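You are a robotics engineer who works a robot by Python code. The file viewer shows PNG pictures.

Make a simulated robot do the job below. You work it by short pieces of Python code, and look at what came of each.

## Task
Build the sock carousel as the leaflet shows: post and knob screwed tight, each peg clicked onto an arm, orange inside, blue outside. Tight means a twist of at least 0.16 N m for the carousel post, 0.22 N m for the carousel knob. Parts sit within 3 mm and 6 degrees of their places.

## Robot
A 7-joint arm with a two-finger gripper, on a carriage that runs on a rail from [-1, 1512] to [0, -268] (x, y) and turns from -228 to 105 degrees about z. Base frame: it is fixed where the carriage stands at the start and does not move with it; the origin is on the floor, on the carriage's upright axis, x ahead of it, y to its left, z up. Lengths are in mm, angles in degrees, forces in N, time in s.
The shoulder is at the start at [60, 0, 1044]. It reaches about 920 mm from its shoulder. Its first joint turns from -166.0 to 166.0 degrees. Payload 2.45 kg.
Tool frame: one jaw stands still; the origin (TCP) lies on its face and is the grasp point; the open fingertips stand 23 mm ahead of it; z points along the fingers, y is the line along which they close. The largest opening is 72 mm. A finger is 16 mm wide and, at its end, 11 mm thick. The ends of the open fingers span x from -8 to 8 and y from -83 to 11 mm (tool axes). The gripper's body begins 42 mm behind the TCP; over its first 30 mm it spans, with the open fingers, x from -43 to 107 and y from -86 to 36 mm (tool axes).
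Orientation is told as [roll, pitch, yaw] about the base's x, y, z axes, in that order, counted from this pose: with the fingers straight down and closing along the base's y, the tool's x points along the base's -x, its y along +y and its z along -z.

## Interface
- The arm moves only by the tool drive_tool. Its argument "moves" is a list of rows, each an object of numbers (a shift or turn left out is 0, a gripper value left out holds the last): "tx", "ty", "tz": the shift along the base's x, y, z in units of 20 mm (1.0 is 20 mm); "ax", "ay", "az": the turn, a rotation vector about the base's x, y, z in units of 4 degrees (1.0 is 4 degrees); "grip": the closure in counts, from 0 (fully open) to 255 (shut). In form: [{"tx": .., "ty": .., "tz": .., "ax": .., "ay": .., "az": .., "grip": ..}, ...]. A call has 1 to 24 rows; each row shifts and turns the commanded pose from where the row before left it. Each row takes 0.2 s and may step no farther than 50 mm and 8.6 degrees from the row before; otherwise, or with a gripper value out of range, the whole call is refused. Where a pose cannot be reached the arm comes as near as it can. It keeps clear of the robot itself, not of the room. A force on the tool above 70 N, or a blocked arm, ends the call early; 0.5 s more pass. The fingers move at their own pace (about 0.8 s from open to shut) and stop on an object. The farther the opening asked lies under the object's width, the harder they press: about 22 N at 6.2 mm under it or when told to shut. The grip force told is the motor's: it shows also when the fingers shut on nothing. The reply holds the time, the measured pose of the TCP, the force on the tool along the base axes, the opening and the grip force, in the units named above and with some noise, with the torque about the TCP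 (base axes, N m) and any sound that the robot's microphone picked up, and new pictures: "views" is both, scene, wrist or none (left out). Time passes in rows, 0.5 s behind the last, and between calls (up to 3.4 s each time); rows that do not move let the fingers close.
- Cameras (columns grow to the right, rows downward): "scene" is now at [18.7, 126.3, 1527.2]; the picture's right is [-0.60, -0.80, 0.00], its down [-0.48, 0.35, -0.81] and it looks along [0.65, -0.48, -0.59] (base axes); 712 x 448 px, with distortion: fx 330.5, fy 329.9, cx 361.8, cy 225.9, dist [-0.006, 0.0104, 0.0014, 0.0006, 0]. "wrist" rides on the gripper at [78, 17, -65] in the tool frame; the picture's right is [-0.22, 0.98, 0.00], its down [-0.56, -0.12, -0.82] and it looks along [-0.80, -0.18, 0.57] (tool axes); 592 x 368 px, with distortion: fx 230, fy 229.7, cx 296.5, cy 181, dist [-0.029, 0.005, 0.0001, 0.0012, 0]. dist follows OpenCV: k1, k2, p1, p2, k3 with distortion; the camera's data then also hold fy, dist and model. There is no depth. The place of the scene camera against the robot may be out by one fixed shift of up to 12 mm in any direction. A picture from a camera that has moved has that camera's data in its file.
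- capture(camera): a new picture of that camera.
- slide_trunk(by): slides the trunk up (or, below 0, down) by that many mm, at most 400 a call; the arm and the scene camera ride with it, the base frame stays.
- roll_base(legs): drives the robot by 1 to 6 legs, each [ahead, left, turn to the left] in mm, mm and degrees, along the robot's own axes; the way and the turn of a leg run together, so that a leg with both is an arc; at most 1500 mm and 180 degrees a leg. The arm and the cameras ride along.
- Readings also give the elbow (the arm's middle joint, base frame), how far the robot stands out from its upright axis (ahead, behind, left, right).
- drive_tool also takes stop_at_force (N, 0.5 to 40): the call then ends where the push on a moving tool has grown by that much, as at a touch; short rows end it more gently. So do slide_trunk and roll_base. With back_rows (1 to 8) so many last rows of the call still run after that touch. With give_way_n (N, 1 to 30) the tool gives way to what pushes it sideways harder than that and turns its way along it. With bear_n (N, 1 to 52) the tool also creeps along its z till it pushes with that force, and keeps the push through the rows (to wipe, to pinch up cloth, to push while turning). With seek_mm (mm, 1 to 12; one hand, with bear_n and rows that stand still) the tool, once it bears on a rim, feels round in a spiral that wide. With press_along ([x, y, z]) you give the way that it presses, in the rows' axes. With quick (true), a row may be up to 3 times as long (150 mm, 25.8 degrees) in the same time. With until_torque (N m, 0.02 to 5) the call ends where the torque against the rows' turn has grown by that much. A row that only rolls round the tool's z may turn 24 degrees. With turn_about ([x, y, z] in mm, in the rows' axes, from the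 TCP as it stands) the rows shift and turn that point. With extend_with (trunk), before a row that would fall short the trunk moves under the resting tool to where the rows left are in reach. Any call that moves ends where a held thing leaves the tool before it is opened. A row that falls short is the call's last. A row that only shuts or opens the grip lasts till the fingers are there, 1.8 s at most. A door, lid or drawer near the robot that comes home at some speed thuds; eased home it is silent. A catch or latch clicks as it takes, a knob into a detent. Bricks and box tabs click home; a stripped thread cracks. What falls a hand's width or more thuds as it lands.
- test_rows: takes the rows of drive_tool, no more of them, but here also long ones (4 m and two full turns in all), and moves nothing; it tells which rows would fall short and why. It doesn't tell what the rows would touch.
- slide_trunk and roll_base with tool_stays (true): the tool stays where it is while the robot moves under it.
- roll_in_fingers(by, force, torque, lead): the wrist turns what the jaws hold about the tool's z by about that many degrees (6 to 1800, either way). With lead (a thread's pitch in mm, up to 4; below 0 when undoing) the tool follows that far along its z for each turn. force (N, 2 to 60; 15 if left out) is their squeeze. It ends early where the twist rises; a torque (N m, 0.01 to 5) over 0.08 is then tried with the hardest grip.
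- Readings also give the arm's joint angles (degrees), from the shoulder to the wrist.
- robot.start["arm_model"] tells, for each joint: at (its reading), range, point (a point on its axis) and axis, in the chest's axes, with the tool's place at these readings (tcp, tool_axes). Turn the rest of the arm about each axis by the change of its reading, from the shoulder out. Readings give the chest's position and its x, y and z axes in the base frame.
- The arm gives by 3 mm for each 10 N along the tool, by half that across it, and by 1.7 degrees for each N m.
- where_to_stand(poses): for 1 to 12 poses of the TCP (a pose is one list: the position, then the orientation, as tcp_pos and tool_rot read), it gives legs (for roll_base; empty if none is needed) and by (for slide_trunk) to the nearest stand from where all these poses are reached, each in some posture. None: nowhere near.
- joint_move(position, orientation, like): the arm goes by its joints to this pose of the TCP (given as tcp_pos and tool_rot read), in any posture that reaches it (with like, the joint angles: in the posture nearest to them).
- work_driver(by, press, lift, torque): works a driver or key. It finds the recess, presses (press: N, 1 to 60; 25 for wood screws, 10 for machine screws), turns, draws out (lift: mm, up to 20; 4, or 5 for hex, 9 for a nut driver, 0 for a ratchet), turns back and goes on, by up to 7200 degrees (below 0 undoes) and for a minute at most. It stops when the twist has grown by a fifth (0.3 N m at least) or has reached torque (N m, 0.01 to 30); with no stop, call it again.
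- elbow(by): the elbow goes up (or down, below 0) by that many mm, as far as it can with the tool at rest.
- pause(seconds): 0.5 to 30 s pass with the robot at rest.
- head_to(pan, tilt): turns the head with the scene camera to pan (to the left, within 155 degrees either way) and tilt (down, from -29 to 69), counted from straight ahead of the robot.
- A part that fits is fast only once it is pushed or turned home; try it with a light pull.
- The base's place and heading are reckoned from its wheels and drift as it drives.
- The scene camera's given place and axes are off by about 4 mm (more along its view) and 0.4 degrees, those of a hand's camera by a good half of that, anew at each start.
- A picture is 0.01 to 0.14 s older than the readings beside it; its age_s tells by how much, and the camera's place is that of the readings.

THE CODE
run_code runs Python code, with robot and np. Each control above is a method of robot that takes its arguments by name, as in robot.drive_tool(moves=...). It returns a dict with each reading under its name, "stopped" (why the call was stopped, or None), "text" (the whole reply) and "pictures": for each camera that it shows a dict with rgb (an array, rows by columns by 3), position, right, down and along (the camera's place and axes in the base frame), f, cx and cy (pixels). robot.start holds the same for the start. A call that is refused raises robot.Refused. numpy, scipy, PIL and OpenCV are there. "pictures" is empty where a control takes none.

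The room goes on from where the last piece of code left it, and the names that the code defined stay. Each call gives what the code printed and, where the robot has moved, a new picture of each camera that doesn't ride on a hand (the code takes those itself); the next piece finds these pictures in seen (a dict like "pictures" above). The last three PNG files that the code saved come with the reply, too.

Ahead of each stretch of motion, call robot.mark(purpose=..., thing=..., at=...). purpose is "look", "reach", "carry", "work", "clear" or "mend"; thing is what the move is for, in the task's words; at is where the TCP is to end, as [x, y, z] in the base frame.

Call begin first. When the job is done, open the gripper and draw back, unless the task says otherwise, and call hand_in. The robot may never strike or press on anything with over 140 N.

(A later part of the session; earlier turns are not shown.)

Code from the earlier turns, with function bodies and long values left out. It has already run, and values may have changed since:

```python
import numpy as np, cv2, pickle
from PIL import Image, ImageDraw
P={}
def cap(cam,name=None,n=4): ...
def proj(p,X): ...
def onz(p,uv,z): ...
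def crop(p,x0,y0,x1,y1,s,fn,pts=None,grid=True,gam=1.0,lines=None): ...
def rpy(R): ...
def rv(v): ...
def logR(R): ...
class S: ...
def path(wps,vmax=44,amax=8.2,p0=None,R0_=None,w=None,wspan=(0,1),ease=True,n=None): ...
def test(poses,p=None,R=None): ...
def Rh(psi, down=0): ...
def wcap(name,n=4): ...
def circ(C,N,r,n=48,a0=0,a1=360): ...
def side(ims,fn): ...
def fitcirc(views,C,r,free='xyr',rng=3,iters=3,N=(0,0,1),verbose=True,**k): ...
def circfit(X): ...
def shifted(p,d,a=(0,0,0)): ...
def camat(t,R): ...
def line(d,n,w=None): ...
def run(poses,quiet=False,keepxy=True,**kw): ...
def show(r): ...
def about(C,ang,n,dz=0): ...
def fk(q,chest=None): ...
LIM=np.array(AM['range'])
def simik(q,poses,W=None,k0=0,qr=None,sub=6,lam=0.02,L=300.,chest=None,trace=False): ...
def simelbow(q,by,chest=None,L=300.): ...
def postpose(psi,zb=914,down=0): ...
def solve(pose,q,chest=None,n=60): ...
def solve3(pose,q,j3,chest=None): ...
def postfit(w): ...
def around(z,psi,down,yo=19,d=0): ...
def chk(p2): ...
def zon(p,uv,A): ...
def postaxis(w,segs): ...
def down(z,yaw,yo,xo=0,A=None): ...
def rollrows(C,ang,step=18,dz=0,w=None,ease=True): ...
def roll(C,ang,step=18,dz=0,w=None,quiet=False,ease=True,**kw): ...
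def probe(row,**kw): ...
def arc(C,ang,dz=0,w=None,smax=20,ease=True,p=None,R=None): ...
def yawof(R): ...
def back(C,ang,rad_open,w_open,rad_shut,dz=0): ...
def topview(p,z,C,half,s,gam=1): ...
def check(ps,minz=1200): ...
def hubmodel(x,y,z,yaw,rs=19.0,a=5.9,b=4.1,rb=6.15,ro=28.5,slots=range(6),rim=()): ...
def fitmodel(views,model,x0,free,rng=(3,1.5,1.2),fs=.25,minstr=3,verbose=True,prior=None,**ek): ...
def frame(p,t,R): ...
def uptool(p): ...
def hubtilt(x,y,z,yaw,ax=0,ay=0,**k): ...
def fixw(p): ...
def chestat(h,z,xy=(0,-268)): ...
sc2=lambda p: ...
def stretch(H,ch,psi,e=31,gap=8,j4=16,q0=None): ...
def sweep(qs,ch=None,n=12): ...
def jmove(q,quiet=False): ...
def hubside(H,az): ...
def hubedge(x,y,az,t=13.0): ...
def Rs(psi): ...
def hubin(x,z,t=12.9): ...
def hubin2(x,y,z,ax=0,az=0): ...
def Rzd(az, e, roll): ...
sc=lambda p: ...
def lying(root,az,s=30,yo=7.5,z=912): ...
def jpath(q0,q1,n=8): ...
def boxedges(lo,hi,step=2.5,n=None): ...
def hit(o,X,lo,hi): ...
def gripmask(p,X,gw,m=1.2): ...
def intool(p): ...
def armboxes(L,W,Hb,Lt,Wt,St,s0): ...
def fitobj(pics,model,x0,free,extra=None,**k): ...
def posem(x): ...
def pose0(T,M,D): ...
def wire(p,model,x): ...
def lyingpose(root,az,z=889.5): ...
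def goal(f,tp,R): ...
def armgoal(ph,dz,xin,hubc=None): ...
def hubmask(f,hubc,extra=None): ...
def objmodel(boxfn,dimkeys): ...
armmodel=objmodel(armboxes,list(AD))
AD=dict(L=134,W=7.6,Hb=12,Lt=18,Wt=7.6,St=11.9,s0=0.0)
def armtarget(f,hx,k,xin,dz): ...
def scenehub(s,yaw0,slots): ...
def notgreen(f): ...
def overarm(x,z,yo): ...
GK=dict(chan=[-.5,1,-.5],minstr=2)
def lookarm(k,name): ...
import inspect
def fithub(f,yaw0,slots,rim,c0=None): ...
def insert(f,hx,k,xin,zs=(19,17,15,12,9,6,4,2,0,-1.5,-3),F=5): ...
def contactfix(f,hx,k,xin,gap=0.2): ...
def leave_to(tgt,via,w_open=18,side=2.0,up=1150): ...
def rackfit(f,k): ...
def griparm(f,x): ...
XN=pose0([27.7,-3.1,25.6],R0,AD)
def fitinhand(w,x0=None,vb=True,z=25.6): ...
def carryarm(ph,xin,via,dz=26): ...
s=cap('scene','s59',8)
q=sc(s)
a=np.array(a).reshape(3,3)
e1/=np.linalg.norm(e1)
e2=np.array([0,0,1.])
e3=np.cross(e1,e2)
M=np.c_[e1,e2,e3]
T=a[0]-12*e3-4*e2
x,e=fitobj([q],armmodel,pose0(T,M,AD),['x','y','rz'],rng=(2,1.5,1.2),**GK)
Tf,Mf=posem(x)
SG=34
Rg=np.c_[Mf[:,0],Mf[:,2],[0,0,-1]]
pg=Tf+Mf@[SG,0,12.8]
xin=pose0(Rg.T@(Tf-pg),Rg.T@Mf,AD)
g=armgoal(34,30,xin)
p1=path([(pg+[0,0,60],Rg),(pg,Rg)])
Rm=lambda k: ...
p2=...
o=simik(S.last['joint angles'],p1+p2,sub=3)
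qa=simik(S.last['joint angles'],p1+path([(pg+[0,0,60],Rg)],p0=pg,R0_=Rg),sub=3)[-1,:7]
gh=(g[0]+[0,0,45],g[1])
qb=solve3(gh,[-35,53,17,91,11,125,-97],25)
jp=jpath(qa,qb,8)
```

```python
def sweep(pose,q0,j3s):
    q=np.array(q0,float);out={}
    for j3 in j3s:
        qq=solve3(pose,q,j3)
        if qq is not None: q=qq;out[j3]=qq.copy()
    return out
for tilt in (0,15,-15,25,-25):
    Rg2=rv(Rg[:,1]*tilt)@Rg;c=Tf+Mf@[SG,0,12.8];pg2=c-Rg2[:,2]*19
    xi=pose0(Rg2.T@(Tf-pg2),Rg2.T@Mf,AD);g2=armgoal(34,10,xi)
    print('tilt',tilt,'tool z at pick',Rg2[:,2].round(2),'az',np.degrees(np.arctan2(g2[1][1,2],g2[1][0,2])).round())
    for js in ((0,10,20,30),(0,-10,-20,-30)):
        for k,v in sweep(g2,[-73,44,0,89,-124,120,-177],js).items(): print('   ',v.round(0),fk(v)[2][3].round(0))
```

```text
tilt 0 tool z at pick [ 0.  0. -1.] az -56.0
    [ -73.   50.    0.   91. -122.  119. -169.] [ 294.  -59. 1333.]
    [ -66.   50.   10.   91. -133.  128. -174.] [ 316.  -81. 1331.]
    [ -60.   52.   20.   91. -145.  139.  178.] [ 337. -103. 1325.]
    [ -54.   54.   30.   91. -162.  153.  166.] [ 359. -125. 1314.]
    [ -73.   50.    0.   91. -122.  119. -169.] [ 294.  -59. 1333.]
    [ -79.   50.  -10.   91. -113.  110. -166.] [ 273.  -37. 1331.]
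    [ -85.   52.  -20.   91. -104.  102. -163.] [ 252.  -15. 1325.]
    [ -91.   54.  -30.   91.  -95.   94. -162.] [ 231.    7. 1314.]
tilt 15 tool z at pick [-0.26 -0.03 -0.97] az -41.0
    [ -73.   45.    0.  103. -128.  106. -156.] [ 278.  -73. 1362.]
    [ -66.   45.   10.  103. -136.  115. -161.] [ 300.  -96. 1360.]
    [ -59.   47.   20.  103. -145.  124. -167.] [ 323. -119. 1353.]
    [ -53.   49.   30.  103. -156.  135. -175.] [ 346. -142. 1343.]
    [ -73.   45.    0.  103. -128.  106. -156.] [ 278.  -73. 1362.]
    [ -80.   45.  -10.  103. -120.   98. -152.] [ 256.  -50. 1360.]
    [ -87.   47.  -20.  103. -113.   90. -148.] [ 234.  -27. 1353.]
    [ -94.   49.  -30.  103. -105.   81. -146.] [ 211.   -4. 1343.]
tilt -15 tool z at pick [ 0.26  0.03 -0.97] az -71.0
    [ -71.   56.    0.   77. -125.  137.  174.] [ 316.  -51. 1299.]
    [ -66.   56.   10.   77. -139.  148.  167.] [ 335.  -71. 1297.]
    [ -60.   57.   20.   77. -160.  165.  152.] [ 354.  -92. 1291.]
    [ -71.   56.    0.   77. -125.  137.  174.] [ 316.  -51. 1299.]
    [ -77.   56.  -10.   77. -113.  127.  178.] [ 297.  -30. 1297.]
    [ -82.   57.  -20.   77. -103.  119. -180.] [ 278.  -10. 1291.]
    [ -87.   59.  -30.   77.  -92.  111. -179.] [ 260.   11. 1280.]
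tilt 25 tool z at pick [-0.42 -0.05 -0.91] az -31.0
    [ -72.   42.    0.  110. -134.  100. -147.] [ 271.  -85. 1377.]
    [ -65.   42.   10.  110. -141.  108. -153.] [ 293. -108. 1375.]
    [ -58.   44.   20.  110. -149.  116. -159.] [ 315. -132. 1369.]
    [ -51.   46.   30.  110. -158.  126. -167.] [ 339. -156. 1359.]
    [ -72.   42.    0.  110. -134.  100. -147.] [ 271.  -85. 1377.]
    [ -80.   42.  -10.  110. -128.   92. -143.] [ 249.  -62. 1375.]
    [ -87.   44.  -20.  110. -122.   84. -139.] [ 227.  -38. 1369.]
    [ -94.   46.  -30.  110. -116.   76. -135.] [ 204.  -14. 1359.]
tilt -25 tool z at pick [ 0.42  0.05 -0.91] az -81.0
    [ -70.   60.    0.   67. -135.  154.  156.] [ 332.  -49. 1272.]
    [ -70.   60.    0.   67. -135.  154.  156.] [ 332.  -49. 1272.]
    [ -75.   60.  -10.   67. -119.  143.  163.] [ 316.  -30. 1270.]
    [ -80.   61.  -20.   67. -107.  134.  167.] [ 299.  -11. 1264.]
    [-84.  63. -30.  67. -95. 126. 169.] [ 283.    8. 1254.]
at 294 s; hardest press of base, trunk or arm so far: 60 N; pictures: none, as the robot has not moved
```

```python
SG=40
def sidegrip(Tf,Mf,tilt=12,ztip=884.3,gap=0.9):
    Rg=np.c_[Mf[:,0],Mf[:,2],[0,0,-1]];Rg2=rv(Rg[:,1]*tilt)@Rg;c=Tf+Mf@[SG,0,12+gap];c[2]=ztip
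    return c-Rg2[:,2]*23.3,Rg2
pg,Rg=sidegrip(Tf,Mf);xin=pose0(Rg.T@(Tf-pg),Rg.T@Mf,AD)
p1=path([(pg+[0,0,70],Rg),(pg+[0,0,35],Rg),(pg,Rg)]);check(p1)
def sidecarry(q0,p0,R0_,g,j3=-8):
    up=path([(p0+[0,0,70],R0_)],p0=p0,R0_=R0_);qa=simik(q0,up,sub=3)[-1,:7]
    qb=solve3((g[0]+[0,0,40],g[1]),[-73,45,0,103,-128,106,-156],j3)
    jp=jpath(qa,qb,8);lift=[50,90,105,100,80,55,25,0]
    wps=[(p0+[0,0,45],R0_)]+[(p+[0,0,h],R) for (p,R),h in zip(jp,lift)]+[g]
    return path(wps,p0=p0,R0_=R0_,vmax=30,amax=8)
g=armgoal(34,27,xin,hubc=np.array([535.6,-88.3]))
q0=simik(S.last['joint angles'],p1,sub=3)[-1,:7]
p2=sidecarry(q0,pg,Rg,g);check(p1+p2)
o=simik(q0,p2,sub=3);Ti,Mi_=posem(xin)
for p,oo in zip(p2,o): print(p[0].round(0),'tip',(p[0]+p[1]@(Ti+Mi_@[134,0,0])).round(0),'ten',(p[0]+p[1]@(Ti+Mi_@[0,0,-18])).round(0),'cam',(p[0]+p[1]@[90,17,-65]).round(0),'low',(p[0]+p[1]@[0,-86,-45]).round(0),oo[:7].round(0),oo[9].round())
```

```text
rows 7 end q [  2.  49.  39. 119. -59.  50.  21.] | margins [152.  69.  89.  28. 105.  90. 151.] | min|j6| 50.0 | elbow z 1344.0 | err 0.0
rows 38 end q [ -68.   45.    8.   99. -133.  115. -164.] | margins [96. 69. 89. 28. 31. 49.  4.] | min|j6| 50.0 | elbow z 1344.0 | err 0.0
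[ 459. -312.  922.] tip [ 362. -336.  902.] ten [ 497. -339.  902.] cam [ 383. -304. 1004.] low [ 478. -397.  966.] [  3.  48.  40. 119. -58.  52.  20.] 1354.0
[ 459. -312.  952.] tip [ 362. -336.  932.] ten [ 497. -339.  932.] cam [ 383. -304. 1034.] low [ 478. -397.  996.] [  5.  44.  43. 119. -56.  55.  16.] 1372.0
[ 460. -311.  974.] tip [ 367. -349.  956.] ten [ 502. -333.  954.] cam [ 385. -311. 1057.] low [ 491. -391. 1020.] [  4.  42.  44. 118. -57.  61.   7.] 1384.0
[ 464. -309.  993.] tip [ 377. -359.  978.] ten [ 508. -325.  973.] cam [ 391. -317. 1078.] low [ 506. -383. 1040.] [  4.  40.  45. 116. -59.  66.  -1.] 1393.0
[ 469. -306. 1010.] tip [ 389. -367.  997.] ten [ 514. -317.  990.] cam [ 398. -321. 1096.] low [ 521. -372. 1058.] [  2.  39.  46. 115. -61.  70.  -8.] 1400.0
[ 474. -303. 1025.] tip [ 403. -375. 1015.] ten [ 520. -308. 1004.] cam [ 407. -325. 1113.] low [ 535. -360. 1074.] [  1.  38.  47. 114. -63.  74. -16.] 1406.0
[ 478. -300. 1038.] tip [ 418. -381. 1032.] ten [ 524. -300. 1016.] cam [ 418. -328. 1128.] low [ 548. -347. 1086.] [ -1.  37.  47. 113. -65.  78. -24.] 1410.0
[ 483. -297. 1050.] tip [ 434. -385. 1048.] ten [ 528. -291. 1026.] cam [ 429. -330. 1143.] low [ 560. -332. 1097.] [ -2.  36.  46. 111. -68.  81. -31.] 1413.0
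[ 489. -293. 1060.] tip [ 451. -388. 1063.] ten [ 532. -282. 1035.] cam [ 442. -330. 1155.] low [ 571. -317. 1106.] [ -4.  36.  46. 110. -71.  84. -38.] 1416.0
[ 494. -289. 1069.] tip [ 470. -388. 1076.] ten [ 535. -274. 1042.] cam [ 456. -328. 1167.] low [ 580. -300. 1113.] [ -6.  35.  46. 110. -74.  87. -46.] 1418.0
[ 500. -285. 1077.] tip [ 489. -385. 1089.] ten [ 537. -266. 1048.] cam [ 471. -324. 1178.] low [ 588. -283. 1118.] [ -8.  35.  45. 108. -77.  90. -53.] 1419.0
[ 506. -279. 1085.] tip [ 508. -380. 1101.] ten [ 539. -257. 1053.] cam [ 486. -318. 1188.] low [ 595. -265. 1122.] [-11.  35.  44. 108. -80.  92. -60.] 1420.0
[ 512. -274. 1091.] tip [ 528. -372. 1110.] ten [ 541. -249. 1057.] cam [ 501. -310. 1196.] low [ 600. -247. 1123.] [-13.  34.  43. 107. -83.  93. -66.] 1420.0
[ 519. -267. 1096.] tip [ 547. -362. 1120.] ten [ 543. -241. 1060.] cam [ 516. -299. 1204.] low [ 603. -228. 1123.] [-16.  35.  42. 106. -86.  96. -73.] 1419.0
[ 525. -260. 1101.] tip [ 565. -350. 1128.] ten [ 545. -233. 1062.] cam [ 531. -286. 1210.] low [ 606. -210. 1121.] [-18.  35.  40. 106. -89.  97. -80.] 1418.0
[ 532. -252. 1105.] tip [ 583. -334. 1134.] ten [ 546. -226. 1064.] cam [ 546. -270. 1215.] low [ 606. -192. 1118.] [-21.  35.  39. 105. -92.  99. -86.] 1417.0
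[ 538. -243. 1108.] tip [ 600. -317. 1140.] ten [ 547. -218. 1065.] cam [ 559. -253. 1218.] low [ 606. -174. 1114.] [-24.  35.  38. 105. -95. 100. -92.] 1416.0
[ 544. -233. 1111.] tip [ 616. -298. 1144.] ten [ 549. -210. 1065.] cam [ 572. -232. 1220.] low [ 604. -157. 1109.] [-27.  36.  36. 104. -99. 101. -99.] 1414.0
[ 550. -222. 1113.] tip [ 630. -276. 1146.] ten [ 550. -202. 1066.] cam [ 583. -211. 1220.] low [ 602. -140. 1102.] [ -30.   36.   34.  104. -102.  103. -105.] 1411.0
[ 556. -210. 1116.] tip [ 642. -253. 1148.] ten [ 551. -194. 1068.] cam [ 592. -187. 1220.] low [ 597. -125. 1097.] [ -33.   36.   32.  103. -105.  103. -110.] 1409.0
[ 561. -197. 1119.] tip [ 653. -229. 1150.] ten [ 552. -186. 1070.] cam [ 599. -162. 1219.] low [ 593. -110. 1091.] [ -36.   37.   30.  103. -108.  105. -117.] 1406.0
[ 566. -183. 1123.] tip [ 662. -203. 1151.] ten [ 554. -177. 1074.] cam [ 605. -135. 1217.] low [ 588.  -96. 1085.] [ -40.   37.   28.  102. -111.  106. -123.] 1403.0
[ 570. -167. 1127.] tip [ 668. -176. 1152.] ten [ 555. -167. 1078.] cam [ 608. -108. 1214.] low [ 581.  -83. 1080.] [ -43.   38.   25.  102. -114.  107. -129.] 1401.0
[ 572. -151. 1131.] tip [ 671. -148. 1151.] ten [ 555. -157. 1083.] cam [ 609.  -80. 1209.] low [ 574.  -71. 1076.] [ -47.   38.   23.  102. -117.  108. -135.] 1398.0
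[ 573. -132. 1135.] tip [ 673. -121. 1150.] ten [ 555. -145. 1089.] cam [ 608.  -51. 1203.] low [ 567.  -59. 1072.] [ -51.   39.   20.  101. -120.  110. -141.] 1395.0
[ 574. -113. 1139.] tip [ 673.  -92. 1148.] ten [ 555. -132. 1096.] cam [ 605.  -22. 1197.] low [ 560.  -47. 1069.] [ -54.   39.   18.  101. -123.  110. -148.] 1392.0
[ 573.  -90. 1147.] tip [ 670.  -62. 1149.] ten [ 553. -114. 1107.] cam [ 599.    9. 1193.] low [ 552.  -34. 1070.] [ -59.   40.   14.  100. -126.  112. -155.] 1388.0
[ 568.  -62. 1157.] tip [ 664.  -29. 1153.] ten [ 549.  -92. 1121.] cam [ 590.   43. 1190.] low [ 542.  -17. 1076.] [ -64.   41.   11.   98. -129.  114. -162.] 1385.0
[ 565.  -45. 1164.] tip [ 658.   -7. 1153.] ten [ 546.  -81. 1132.] cam [ 581.   64. 1184.] low [ 533.  -12. 1079.] [ -68.   41.    8.   98. -131.  114. -168.] 1384.0
[ 564.  -45. 1139.] tip [ 658.   -6. 1126.] ten [ 547.  -81. 1108.] cam [ 580.   65. 1156.] low [ 532.  -13. 1053.] [ -68.   43.    8.   99. -132.  115. -166.] 1371.0
[ 564.  -45. 1124.] tip [ 658.   -6. 1112.] ten [ 547.  -81. 1094.] cam [ 580.   65. 1141.] low [ 532.  -13. 1038.] [ -68.   45.    8.   99. -133.  115. -164.] 1363.0
at 294 s; hardest press of base, trunk or arm so far: 60 N; pictures: none, as the robot has not moved
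```

```python
def boxpts(lo,hi,st=8):
    ax=[np.linspace(a,b,max(2,int(np.ceil((b-a)/st))+1)) for a,b in zip(lo,hi)];X=np.stack(np.meshgrid(*ax,indexing='ij'),-1).reshape(-1,3)
    return X[((X==lo)|(X==hi)).any(1)]
def handpts(w=18):
    return np.vstack([boxpts([-8,0,-42],[8,13,23],4),boxpts([-8,-w-14,-42],[8,-w,23],4),boxpts([-43,-86,-72],[43,36,-42]),boxpts([43,-5,-100],[107,36,-42]),boxpts([-48,-70,-200],[48,45,-72],12)])
def sdbox(X,lo,hi):
    d=np.maximum(np.array(lo)-X,X-np.array(hi));return np.linalg.norm(np.maximum(d,0),axis=1)+np.minimum(d.max(1),0)
def sdcyl(X,C,r,z0,z1):
    d=np.c_[np.linalg.norm(X[:,:2]-C,axis=1)-r,np.maximum(z0-X[:,2],X[:,2]-z1)];return np.linalg.norm(np.maximum(d,0),axis=1)+np.minimum(d.max(1),0)
ARMS=[154,214,334];HC=np.array([536.3,-88.3])
def sdworld(X):
    D={'hub':sdcyl(X,HC,29,1058,1086),'spindle':sdcyl(X,HC,6,1080,1116),'post':sdcyl(X,HC,14,883,1060),'table':X[:,2]-883,'pegs':sdbox(X,[675,-670,883],[775,-435,987]),'leaflet':sdbox(X,[745,6,883],[900,500,1150])}
    for a in ARMS: D['arm%d'%a]=sdbox((X-np.r_[HC,1085.5])@rv([0,0,a]),[13,-4,0],[147,4,14])
    return D
def clear(ps,pts,p0=None,R0_=None,skip=('table',),sub=3):
    prev=(S.p if p0 is None else p0,S.R if R0_ is None else R0_);best={}
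    for i,p in enumerate(ps):
        for s_ in np.arange(1,sub+1)/sub:
            t=prev[0]+(p[0]-prev[0])*s_;R=rv(logR(p[1]@prev[1].T)*s_)@prev[1]
            for k,d in sdworld(pts@R.T+t).items():
                if k not in skip and d.min()<best.get(k,(1e9,))[0]: best[k]=(round(float(d.min()),1),i)
        prev=p
    print('clear',{k:v for k,v in best.items() if v[0]<45});return min(v[0] for v in best.values())
def armpts(xin):
    Ti,Mi_=posem(xin);return np.vstack([boxpts([0,-4,0],[134,4,12],4),boxpts([0,-4,-18],[12,4,0],4)])@Mi_.T+Ti
SG=42
pg,Rg=sidegrip(Tf,Mf,18);xin=pose0(Rg.T@(Tf-pg),Rg.T@Mf,AD)
p1=path([(pg+[0,0,70],Rg),(pg+[0,0,35],Rg),(pg,Rg)]);check(p1)
def sidecarry(q0,p0,R0_,g,j3=-8):
    up=path([(p0+[0,0,70],R0_)],p0=p0,R0_=R0_);qa=simik(q0,up,sub=3)[-1,:7]
    qb=solve3((g[0]+[0,0,40],g[1]),[-73,45,0,103,-128,106,-156],j3)
    jp=jpath(qa,qb,8)
    pos=[(465,-310,1010),(475,-300,1075),(488,-275,1140),(503,-235,1195),(520,-180,1228),(538,-120,1235),g[0]+[-8,4,85],g[0]+[0,0,35]]
    wps=[(p0+[0,0,40],R0_)]+[(np.array(p,float),R) for (_,R),p in zip(jp,pos)]+[g]
    return path(wps,p0=p0,R0_=R0_,vmax=30,amax=8.2)
g=armgoal(34,27,xin,hubc=np.array([535.6,-88.3]))
q0=simik(S.last['joint angles'],p1,sub=3)[-1,:7]
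p2=sidecarry(q0,pg,Rg,g);check(p1+p2)
clear(p2,handpts(12),pg,Rg);clear(p2,armpts(xin),pg,Rg);clear([armgoal(34,0,xin,HC)],handpts(20),*g)
o=simik(q0,p2,sub=3);print(o[::3].round(0));print(test(p1+p2))
```

```text
rows 7 end q [  2.  52.  39. 115. -58.  59.  15.] | margins [153.  66.  89.  32. 106.  89. 157.] | min|j6| 59.0 | elbow z 1330.0 | err 0.0
rows 38 end q [ -62.   44.   16.  104. -141.  117. -164.] | margins [102.  66.  89.  32.  23.  44.   5.] | min|j6| 59.0 | elbow z 1330.0 | err 0.0
clear {'hub': (18.0, 30), 'spindle': (37.2, 30), 'post': (33.0, 30), 'arm154': (13.6, 29), 'arm214': (43.0, 29), 'arm334': (34.4, 30)}
clear {'hub': (7.5, 30), 'spindle': (6.6, 30), 'post': (33.5, 30), 'arm154': (18.0, 30), 'arm214': (25.6, 30), 'arm334': (6.2, 30)}
clear {'hub': (14.3, 0), 'spindle': (37.3, 0), 'post': (29.8, 0), 'arm154': (13.7, 0), 'arm214': (42.7, 0), 'arm334': (34.5, 0)}
[[   2.   50.   41.  115.  -57.   60.   14.  348. -440. 1340.    0.]
 [   2.   43.   44.  114.  -60.   72.   -5.  323. -419. 1380.    0.]
 [  -2.   38.   45.  113.  -67.   82.  -27.  306. -391. 1406.    0.]
 [  -6.   32.   46.  111.  -74.   92.  -51.  286. -360. 1430.    0.]
 [ -12.   28.   45.  108.  -82.  100.  -75.  267. -328. 1447.    0.]
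 [ -20.   25.   42.  104.  -92.  108.  -99.  255. -295. 1456.    0.]
 [ -31.   25.   38.  101. -103.  114. -122.  254. -260. 1455.    0.]
 [ -42.   28.   33.   98. -114.  117. -141.  261. -222. 1445.    0.]
 [ -55.   34.   26.   93. -125.  120. -158.  275. -165. 1419.    0.]
 [ -60.   38.   20.   99. -135.  117. -166.  285. -136. 1398.    0.]
 [ -62.   44.   16.  104. -141.  117. -164.  305. -116. 1369.    0.]]
every row is in reach
at 294 s; hardest press of base, trunk or arm so far: 60 N; pictures: scene
```

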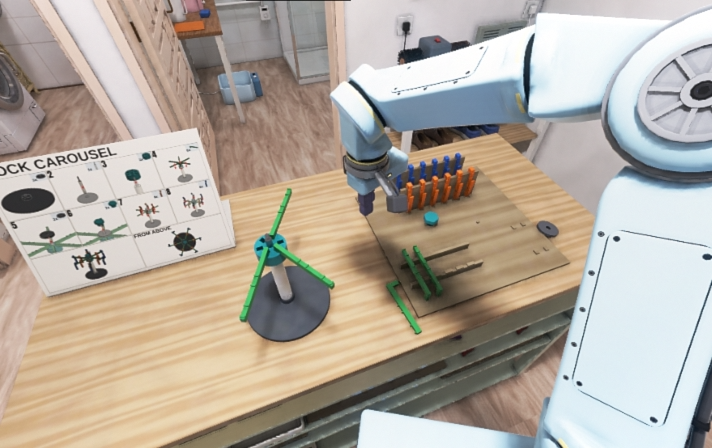

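```python
robot.mark(purpose='mend',thing='carousel arm',at=[float(v) for v in pg])
S.w=0.
r=run(path([(pg+[0,0,80],Rg),(pg+[0,0,30],Rg)],w=19,wspan=(0,.6)))
w=wcap('w60');f=fixw(w)
x2,e=fitobj([f],armmodel,x,['x','y','rz'],rng=(6,3,2,1.2),**GK)
crop(w,180,0,420,240,5,'a.png',gam=.8,lines=wire(f,armmodel,x2))
print(onz(f,[230,20],888.5),onz(f,[250,220],888.5))
```

```text
clock 295.3 | tcp_po [456.5, -313.6, 936.4] | tool_r [0.1, 18.1, 6.0] | force [0.4, -0.7, -0.3] | torque [-0.02, 0.01, -0.02] | grip_w 18.6 | grip_f 0.0 | joint  [2.5, 48.0, 40.6, 115.3, -55.1, 61.3, 12.3]
   > joints allow a turn about the tool's z of: [320.0, -190.0]
   > hardest press of base, trunk or arm so far: 60 N
   > stops so far: 1
   err [-2.45 -1.31 -0.06] [ 0.08  0.11 -0.45]
{'x': 496.66, 'y': -323.06, 'rz': 2.17} med 0.11 n 78
[ 400.09 -344.59  888.5 ] [ 541.91 -366.94  888.5 ]
at 295 s; hardest press of base, trunk or arm so far: 60 N; pictures: scene, a.png
```

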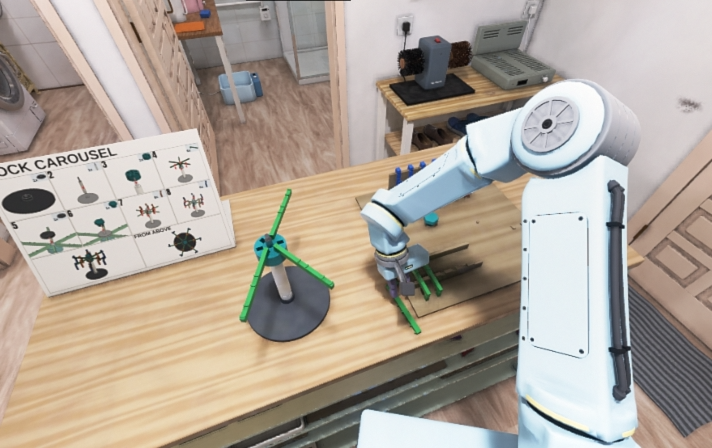

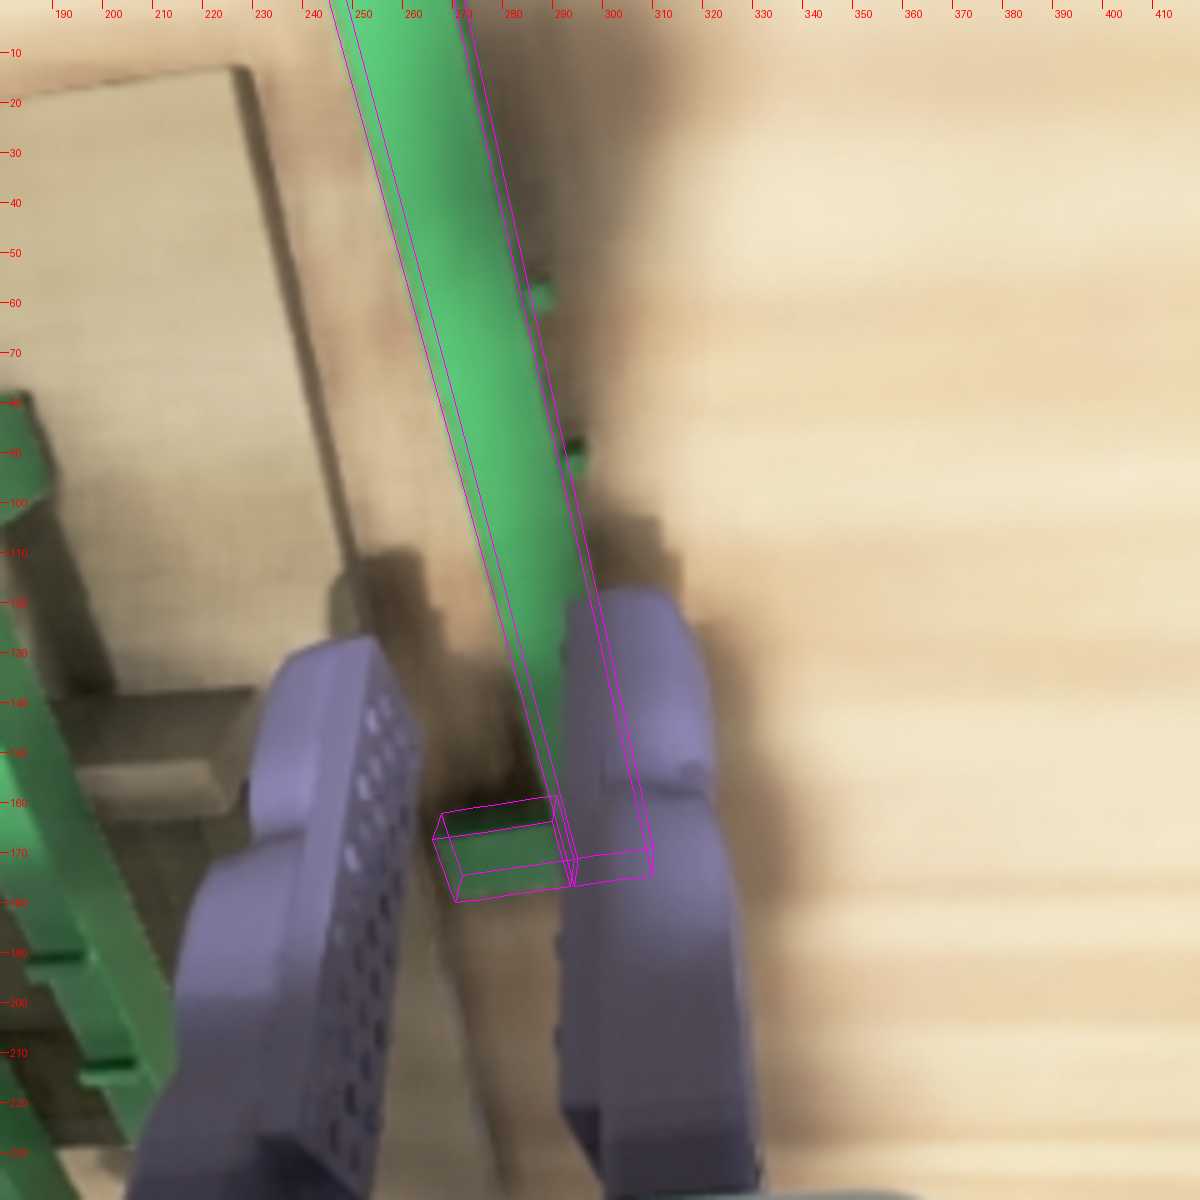

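```python
Tf,Mf=posem(x2);pg,Rg=sidegrip(Tf,Mf,18,ztip=883,gap=1.0);tp,R=goal(f,pg,Rg);print(tp-S.p)
ps=[(tp+[0,0,20],R,15.3),(tp+[0,0,12],R),(tp+[0,0,6],R),(tp+[0,0,3],R),(tp+[0,0,1],R),(tp+[0,0,-1],R),(tp+[0,0,-3],R)]
r=run(ps,stop_at_force=4);print(S.p-tp)
w=wcap('w61');f=fixw(w)
x3,e=fitobj([f],armmodel,x2,['x','y','rz'],rng=(3,2,1.2),**GK)
crop(w,180,0,420,240,5,'a.png',gam=.8,lines=wire(f,armmodel,x3));T3,M3=posem(x3);print(f['R'].T@(T3-f['t']),f['t'])
```

```text
[  3.03   1.22 -30.28]
clock 297.6 | tcp_po [460.9, -312.1, 904.8] | tool_r [-0.1, 17.7, 6.5] | force [-0.3, -0.4, 2.5] | torque [0.04, 0.0, 0.01] | grip_w 15.3 | grip_f 0.1 | joint  [0.2, 51.4, 37.9, 114.7, -57.2, 57.4, 15.5]
   > joints allow a turn about the tool's z of: [320.0, -190.0]
   > hardest press of base, trunk or arm so far: 60 N
   > stops so far: 1
   err [-1.07 -1.03  1.62] [-0.05 -0.04 -0.46]
[ 0.  0. -3.]
{'x': 497.08, 'y': -323.23, 'rz': 1.99} med 0.08 n 63
[-37.71 -13.83   6.11] [ 461.66 -313.25  904.2 ]
at 298 s; hardest press of base, trunk or arm so far: 60 N; pictures: scene, a.png
```

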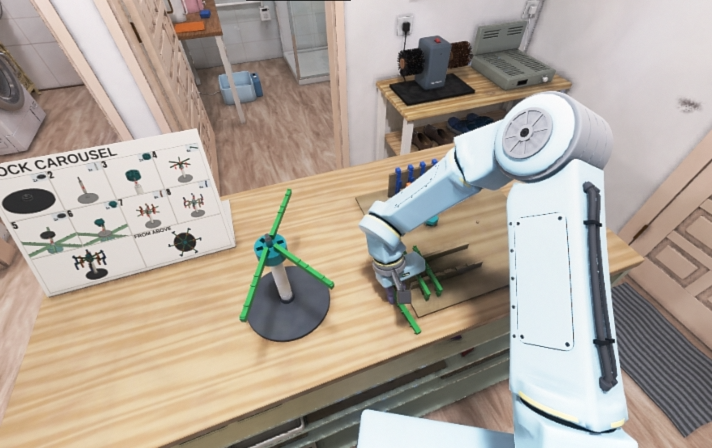

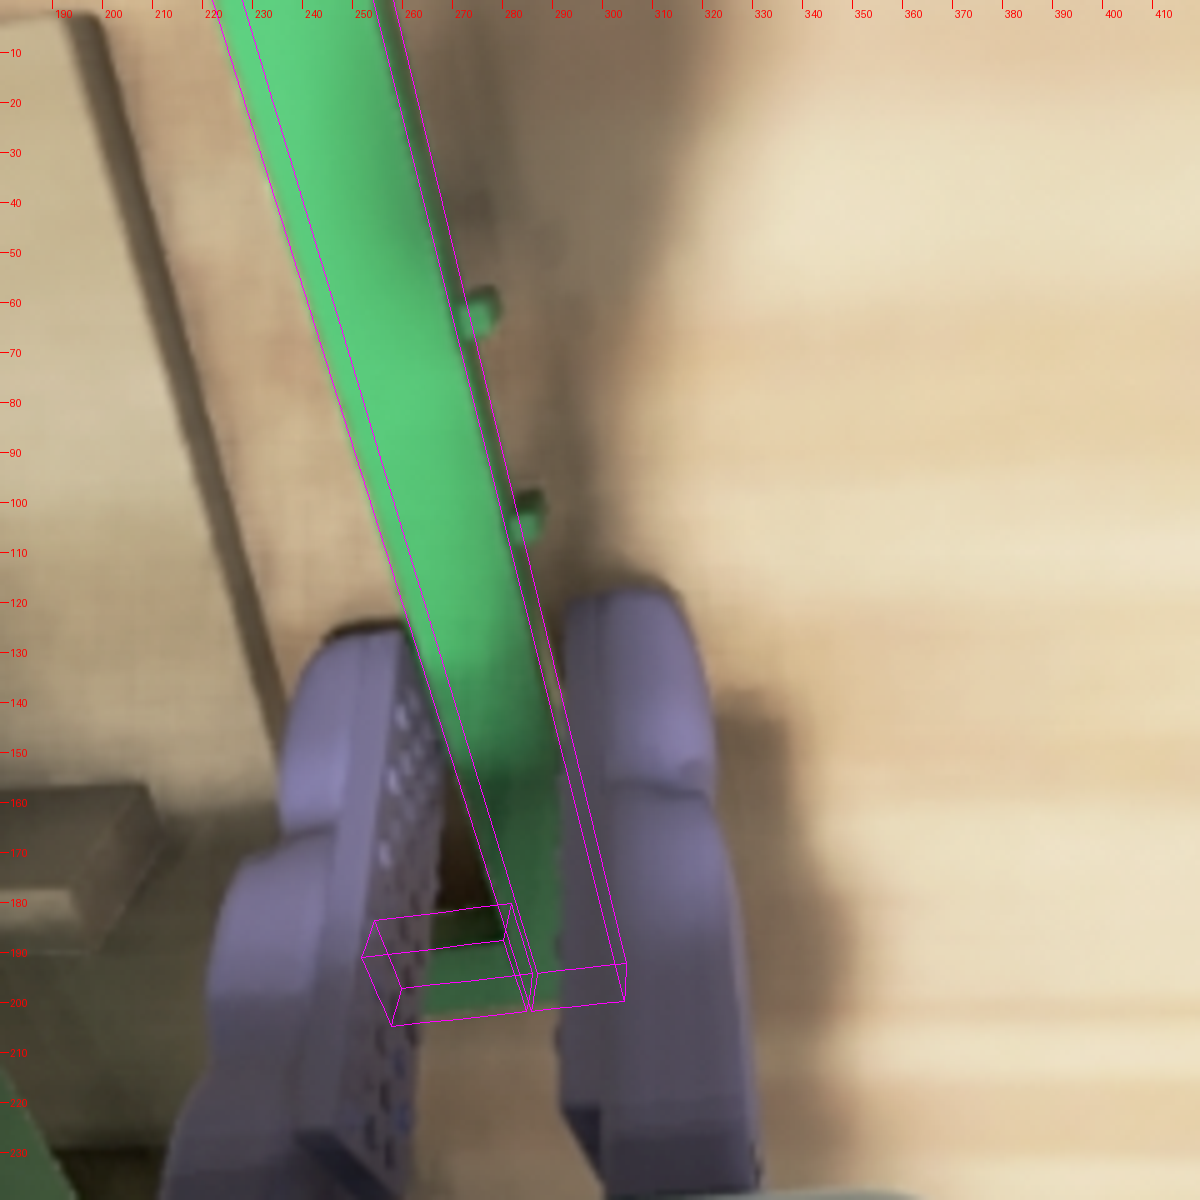

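```python
r=run([(S.p+[0,0,0.9],S.R,0)])
w=wcap('w62');f=fixw(w)
x3,e=fitobj([f],armmodel,x3,['x','y','rz'],rng=(4,3,2,1.2),**GK);T3,M3=posem(x3)
xin=pose0(f['R'].T@(T3-f['t']),f['R'].T@M3,AD);print(posem(xin))
pg,Rg=S.p.copy(),S.R.copy();qg=r['joint angles']
if 10<r['grip_width']<12:
    r=run([(pg+[0,0,12],Rg),(pg+[0,0,35],Rg)])
    w=wcap('w63');fi=intool(w)
    xi2,e=fitobj([fi],armmodel,xin,['x','y','rx','rz'],rng=(2,1.2),prior={'rx':(0,1)},**GK);print(posem(xi2))
    crop(w,180,0,420,240,5,'a.png',gam=.8,lines=wire(fi,armmodel,xi2))
```

```text
clock 298.1 | tcp_po [461.0, -312.1, 904.8] | tool_r [-0.1, 17.7, 6.5] | force [-1.1, 0.1, -0.3] | torque [0.01, -0.02, 0.01] | grip_w 10.9 | grip_f 21.9 | joint  [0.2, 51.4, 37.9, 114.8, -57.1, 57.4, 15.5]
   > joints allow a turn about the tool's z of: [320.0, -190.0]
   > hardest press of base, trunk or arm so far: 60 N
   > stops so far: 1
   err [-0.97 -1.03  0.72] [-0.05 -0.04 -0.46]
{'x': 496.2, 'y': -321.17, 'rz': 2.17} med 0.18 n 47
(array([-37.07, -11.71,   6.32]), array([[ 0.95,  0.3 ,  0.  ],
       [-0.  , -0.  ,  1.  ],
       [ 0.3 , -0.95, -0.  ]]))
clock 299.0 | tcp_po [459.4, -312.6, 940.2] | tool_r [-0.1, 17.7, 6.5] | force [1.0, 0.4, -0.3] | torque [0.07, 0.0, -0.01] | grip_w 10.9 | grip_f 22.5 | joint  [2.4, 47.6, 41.3, 115.0, -55.6, 61.8, 12.4]
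   > joints allow a turn about the tool's z of: [320.0, -190.0]
   > hardest press of base, trunk or arm so far: 60 N
   > stops so far: 1
   err [-2.57 -1.53  1.12] [-0.05 -0.04 -0.46]
{'x': -37.16, 'y': -11.1, 'rx': 3.58, 'rz': 0.98} med 0.11 n 50
(array([-37.16, -11.1 ,   6.32]), array([[ 0.95,  0.3 , -0.02],
       [-0.  ,  0.06,  1.  ],
       [ 0.3 , -0.95,  0.06]]))
at 299 s; hardest press of base, trunk or arm so far: 60 N; pictures: scene, a.png
```

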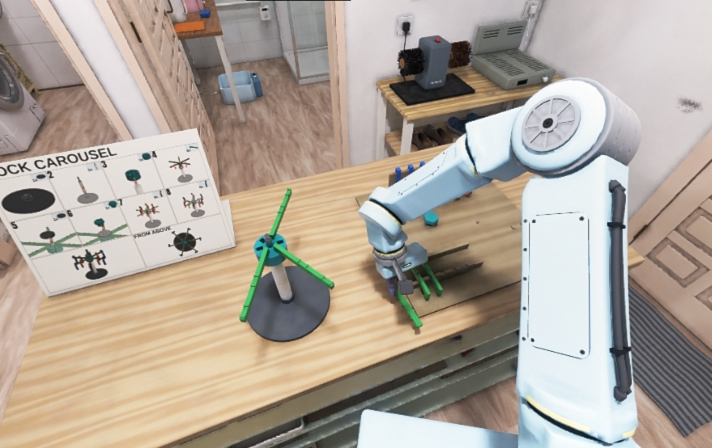

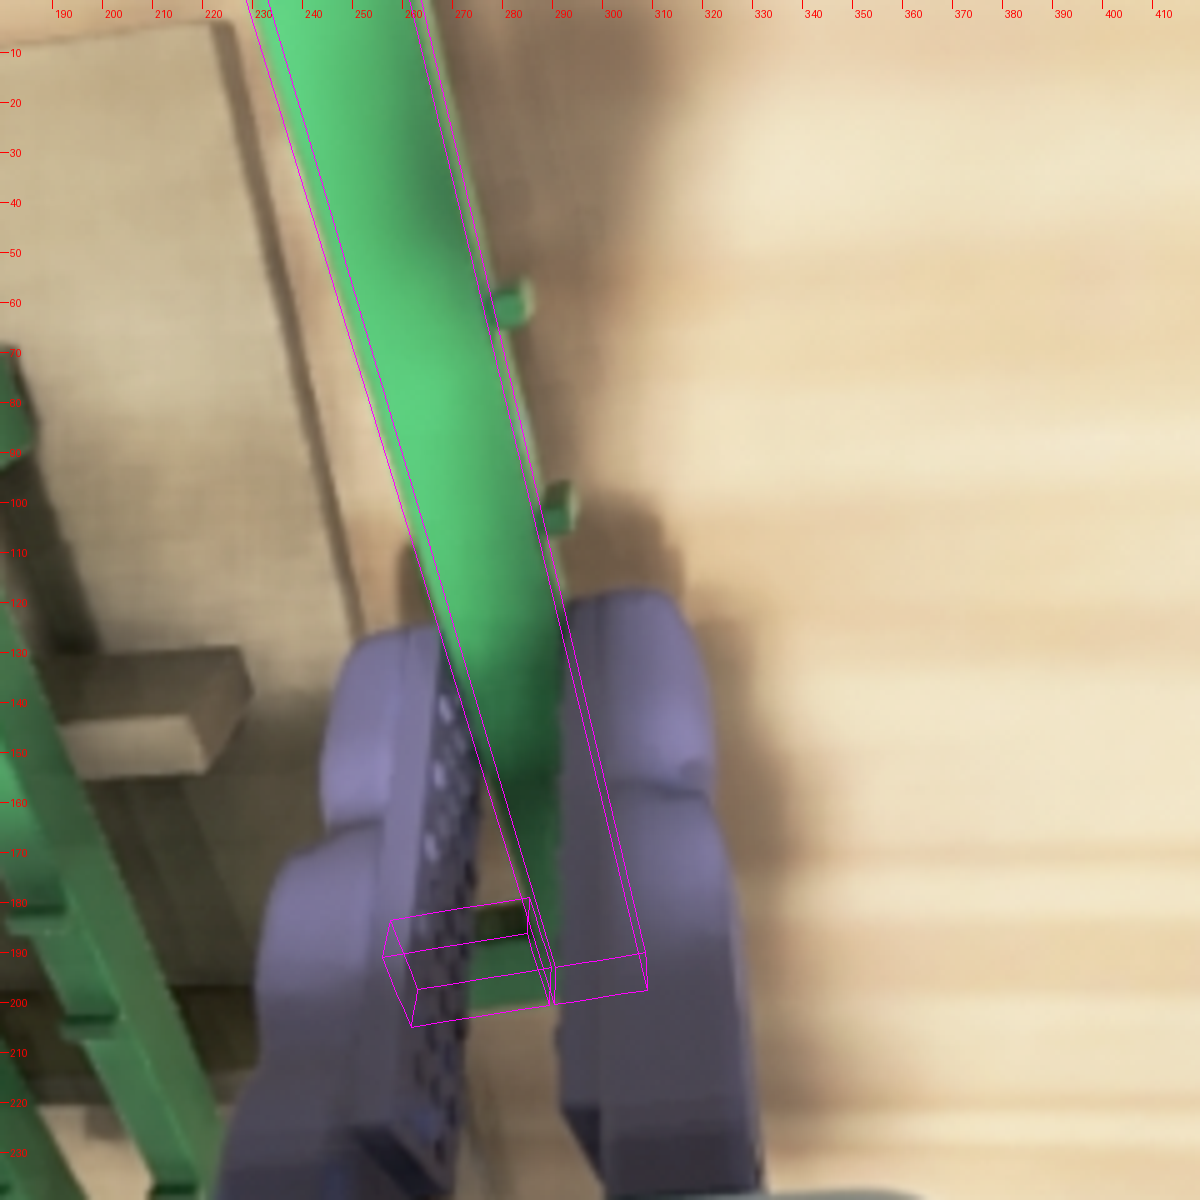

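```python
def sidecarry2(q0,g,j3=-8):
    up=path([(S.p+[0,0,35],S.R)]);qa=simik(q0,up,sub=3)[-1,:7]
    qb=solve3((g[0]+[0,0,40],g[1]),[-73,45,0,103,-128,106,-156],j3)
    jp=jpath(qa,qb,8)
    pos=[(465,-310,1010),(475,-300,1075),(488,-275,1140),(503,-235,1195),(520,-180,1228),(538,-120,1235),g[0]+[-8,4,85],g[0]+[0,0,35]]
    return path([(np.array(p,float),R) for (_,R),p in zip(jp,pos)]+[g],vmax=30,amax=8.2)
g=armgoal(34,28,xin,hubc=np.array([535.8,-88.3]))
ps=sidecarry2(S.last['joint angles'],g);ok=check(ps);c1=clear(ps,handpts(12));c2=clear(ps,armpts(xin))
if ok and c1>10 and c2>4:
    robot.mark(purpose='carry',thing='carousel arm',at=[float(v) for v in g[0]-[0,0,28]])
    r=run(ps[:22],quiet=True);print(r['joint angles'],r['elbow'],r['stopped'],r['grip_width'])
    if not r['stopped'] and r['elbow'][2]>1300 and check(ps[22:]): r=run(ps[22:])
    w=wcap('w64');f=fixw(w);s=cap('scene','s64')
    Image.fromarray(w['rgb']).resize((1184,736),Image.BICUBIC).save('a.png');crop(s,200,170,360,330,6,'b.png')
```

```text
rows 29 end q [ -62.   44.   16.  103. -141.  117. -164.] | margins [102.  71. 102.  33.  23.  44.   5.] | min|j6| 65.0 | elbow z 1358.0 | err 0.0
clear {'hub': (16.3, 28), 'spindle': (35.3, 27), 'post': (31.4, 28), 'arm154': (11.8, 28), 'arm214': (41.0, 28), 'arm334': (32.0, 28)}
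clear {'hub': (8.5, 28), 'spindle': (6.7, 27), 'post': (34.5, 28), 'arm154': (18.2, 28), 'arm214': (25.7, 28), 'arm334': (6.2, 28)}
[-50.0, 30.5, 28.1, 96.1, -119.8, 118.2, -150.9] [264.1, -193.0, 1434.6] None 10.9
rows 7 end q [ -62.   44.   15.  103. -140.  116. -164.] | margins [102.  74. 122.  44.  24.  45.   5.] | min|j6| 115.0 | elbow z 1369.0 | err 0.0
clock 305.6 | tcp_po [562.5, -47.7, 1123.6] | tool_r [90.0, 0.1, -128.6] | force [-0.1, -0.4, -0.8] | torque [-0.03, 0.0, 0.01] | grip_w 10.9 | grip_f 22.1 | joint  [-68.0, 43.1, 7.4, 103.8, -133.9, 110.0, -159.1]
   > joints allow a turn about the tool's z of: [350.0, -20.0]
   > hardest press of base, trunk or arm so far: 60 N
   > stops so far: 1
   err [-2.28  0.29 -0.68] [-0.12 -0.18 -0.24]
at 306 s; hardest press of base, trunk or arm so far: 60 N; pictures: scene, a.png, b.png
```

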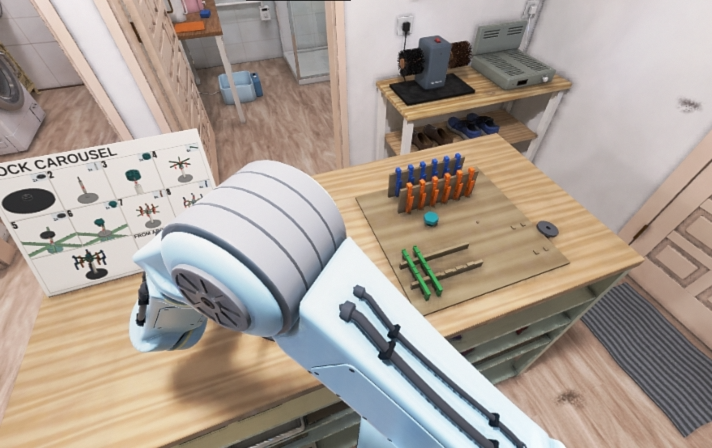

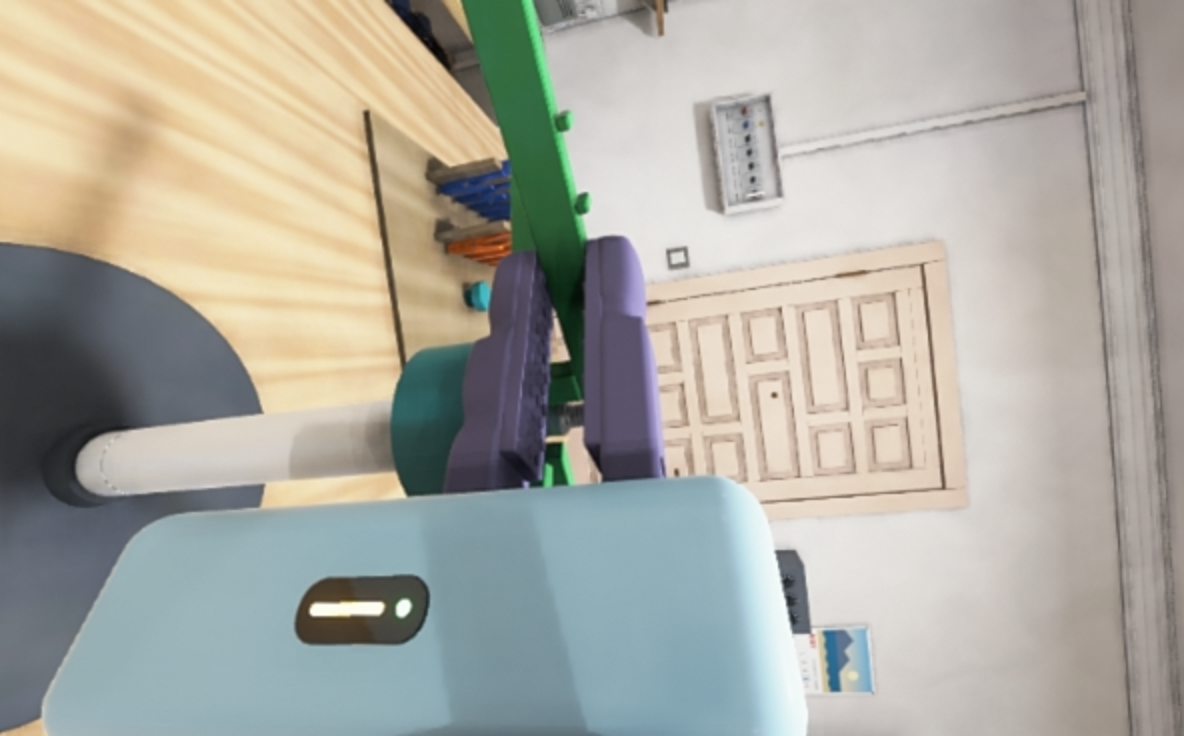

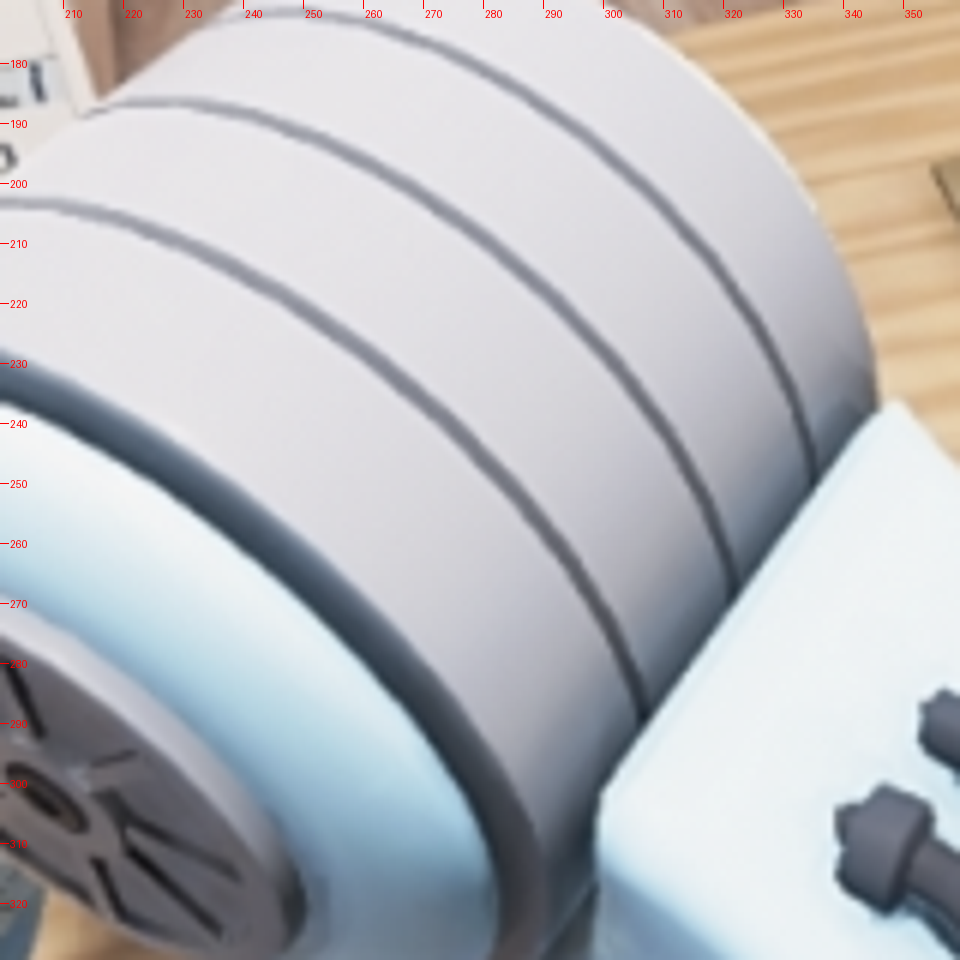

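```python
w=wcap('w64',8);f=fixw(w)
def ring(C,r,z,a0=0,a1=360,n=73): a=np.radians(np.linspace(a0,a1,n));return np.c_[C[0]+r*np.cos(a),C[1]+r*np.sin(a),np.full(n,z)]
def sil(p,C,r,z0,z1,n=10):
    o=np.array(p['position'])[:2];d=np.array(C)-o;D=np.linalg.norm(d);a=np.arctan2(-d[1],-d[0]);b=np.arccos(r/D)
    return [np.c_[np.full(n,C[0]+r*np.cos(a+s_*b)),np.full(n,C[1]+r*np.sin(a+s_*b)),np.linspace(z0,z1,n)] for s_ in(-1,1)]
C=np.array([536.3,-88.3])
L=[proj(f,X) for X in [ring(C,29,1059),ring(C,29,1085.5),ring(C,4,1115),ring(C,6,1104)]+sil(f,C,13,905,1059)+sil(f,C,29,1059,1085)+sil(f,C,6,1085,1104)+sil(f,C,4,1104,1115)]
crop(w,140,150,330,260,6,'a.png',gam=.7,lines=L+wire(intool(w),armmodel,xin));crop(w,140,150,330,260,6,'b.png',gam=.7)
print(f['position'],f['t'])
print(scenehub(P['s59'],34,[0,1,4]))
```

```text
[ 559.78   55.99 1142.06] [ 561.55  -48.21 1122.73]
{'x': 534.84, 'y': -88.28, 'yaw': 33.38} med 0.08 n 63
{'x': np.float64(534.8431904038981), 'y': np.float64(-88.27703502797237), 'z': 1084.5, 'yaw': np.float64(33.3827827700433), 'ax': 0, 'ay': 0, 'rs': 18.96, 'a': 5.93, 'b': 4.15, 'rb': 0, 'ro': 29.0}
at 306 s; hardest press of base, trunk or arm so far: 60 N; pictures: a.png, b.png
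```

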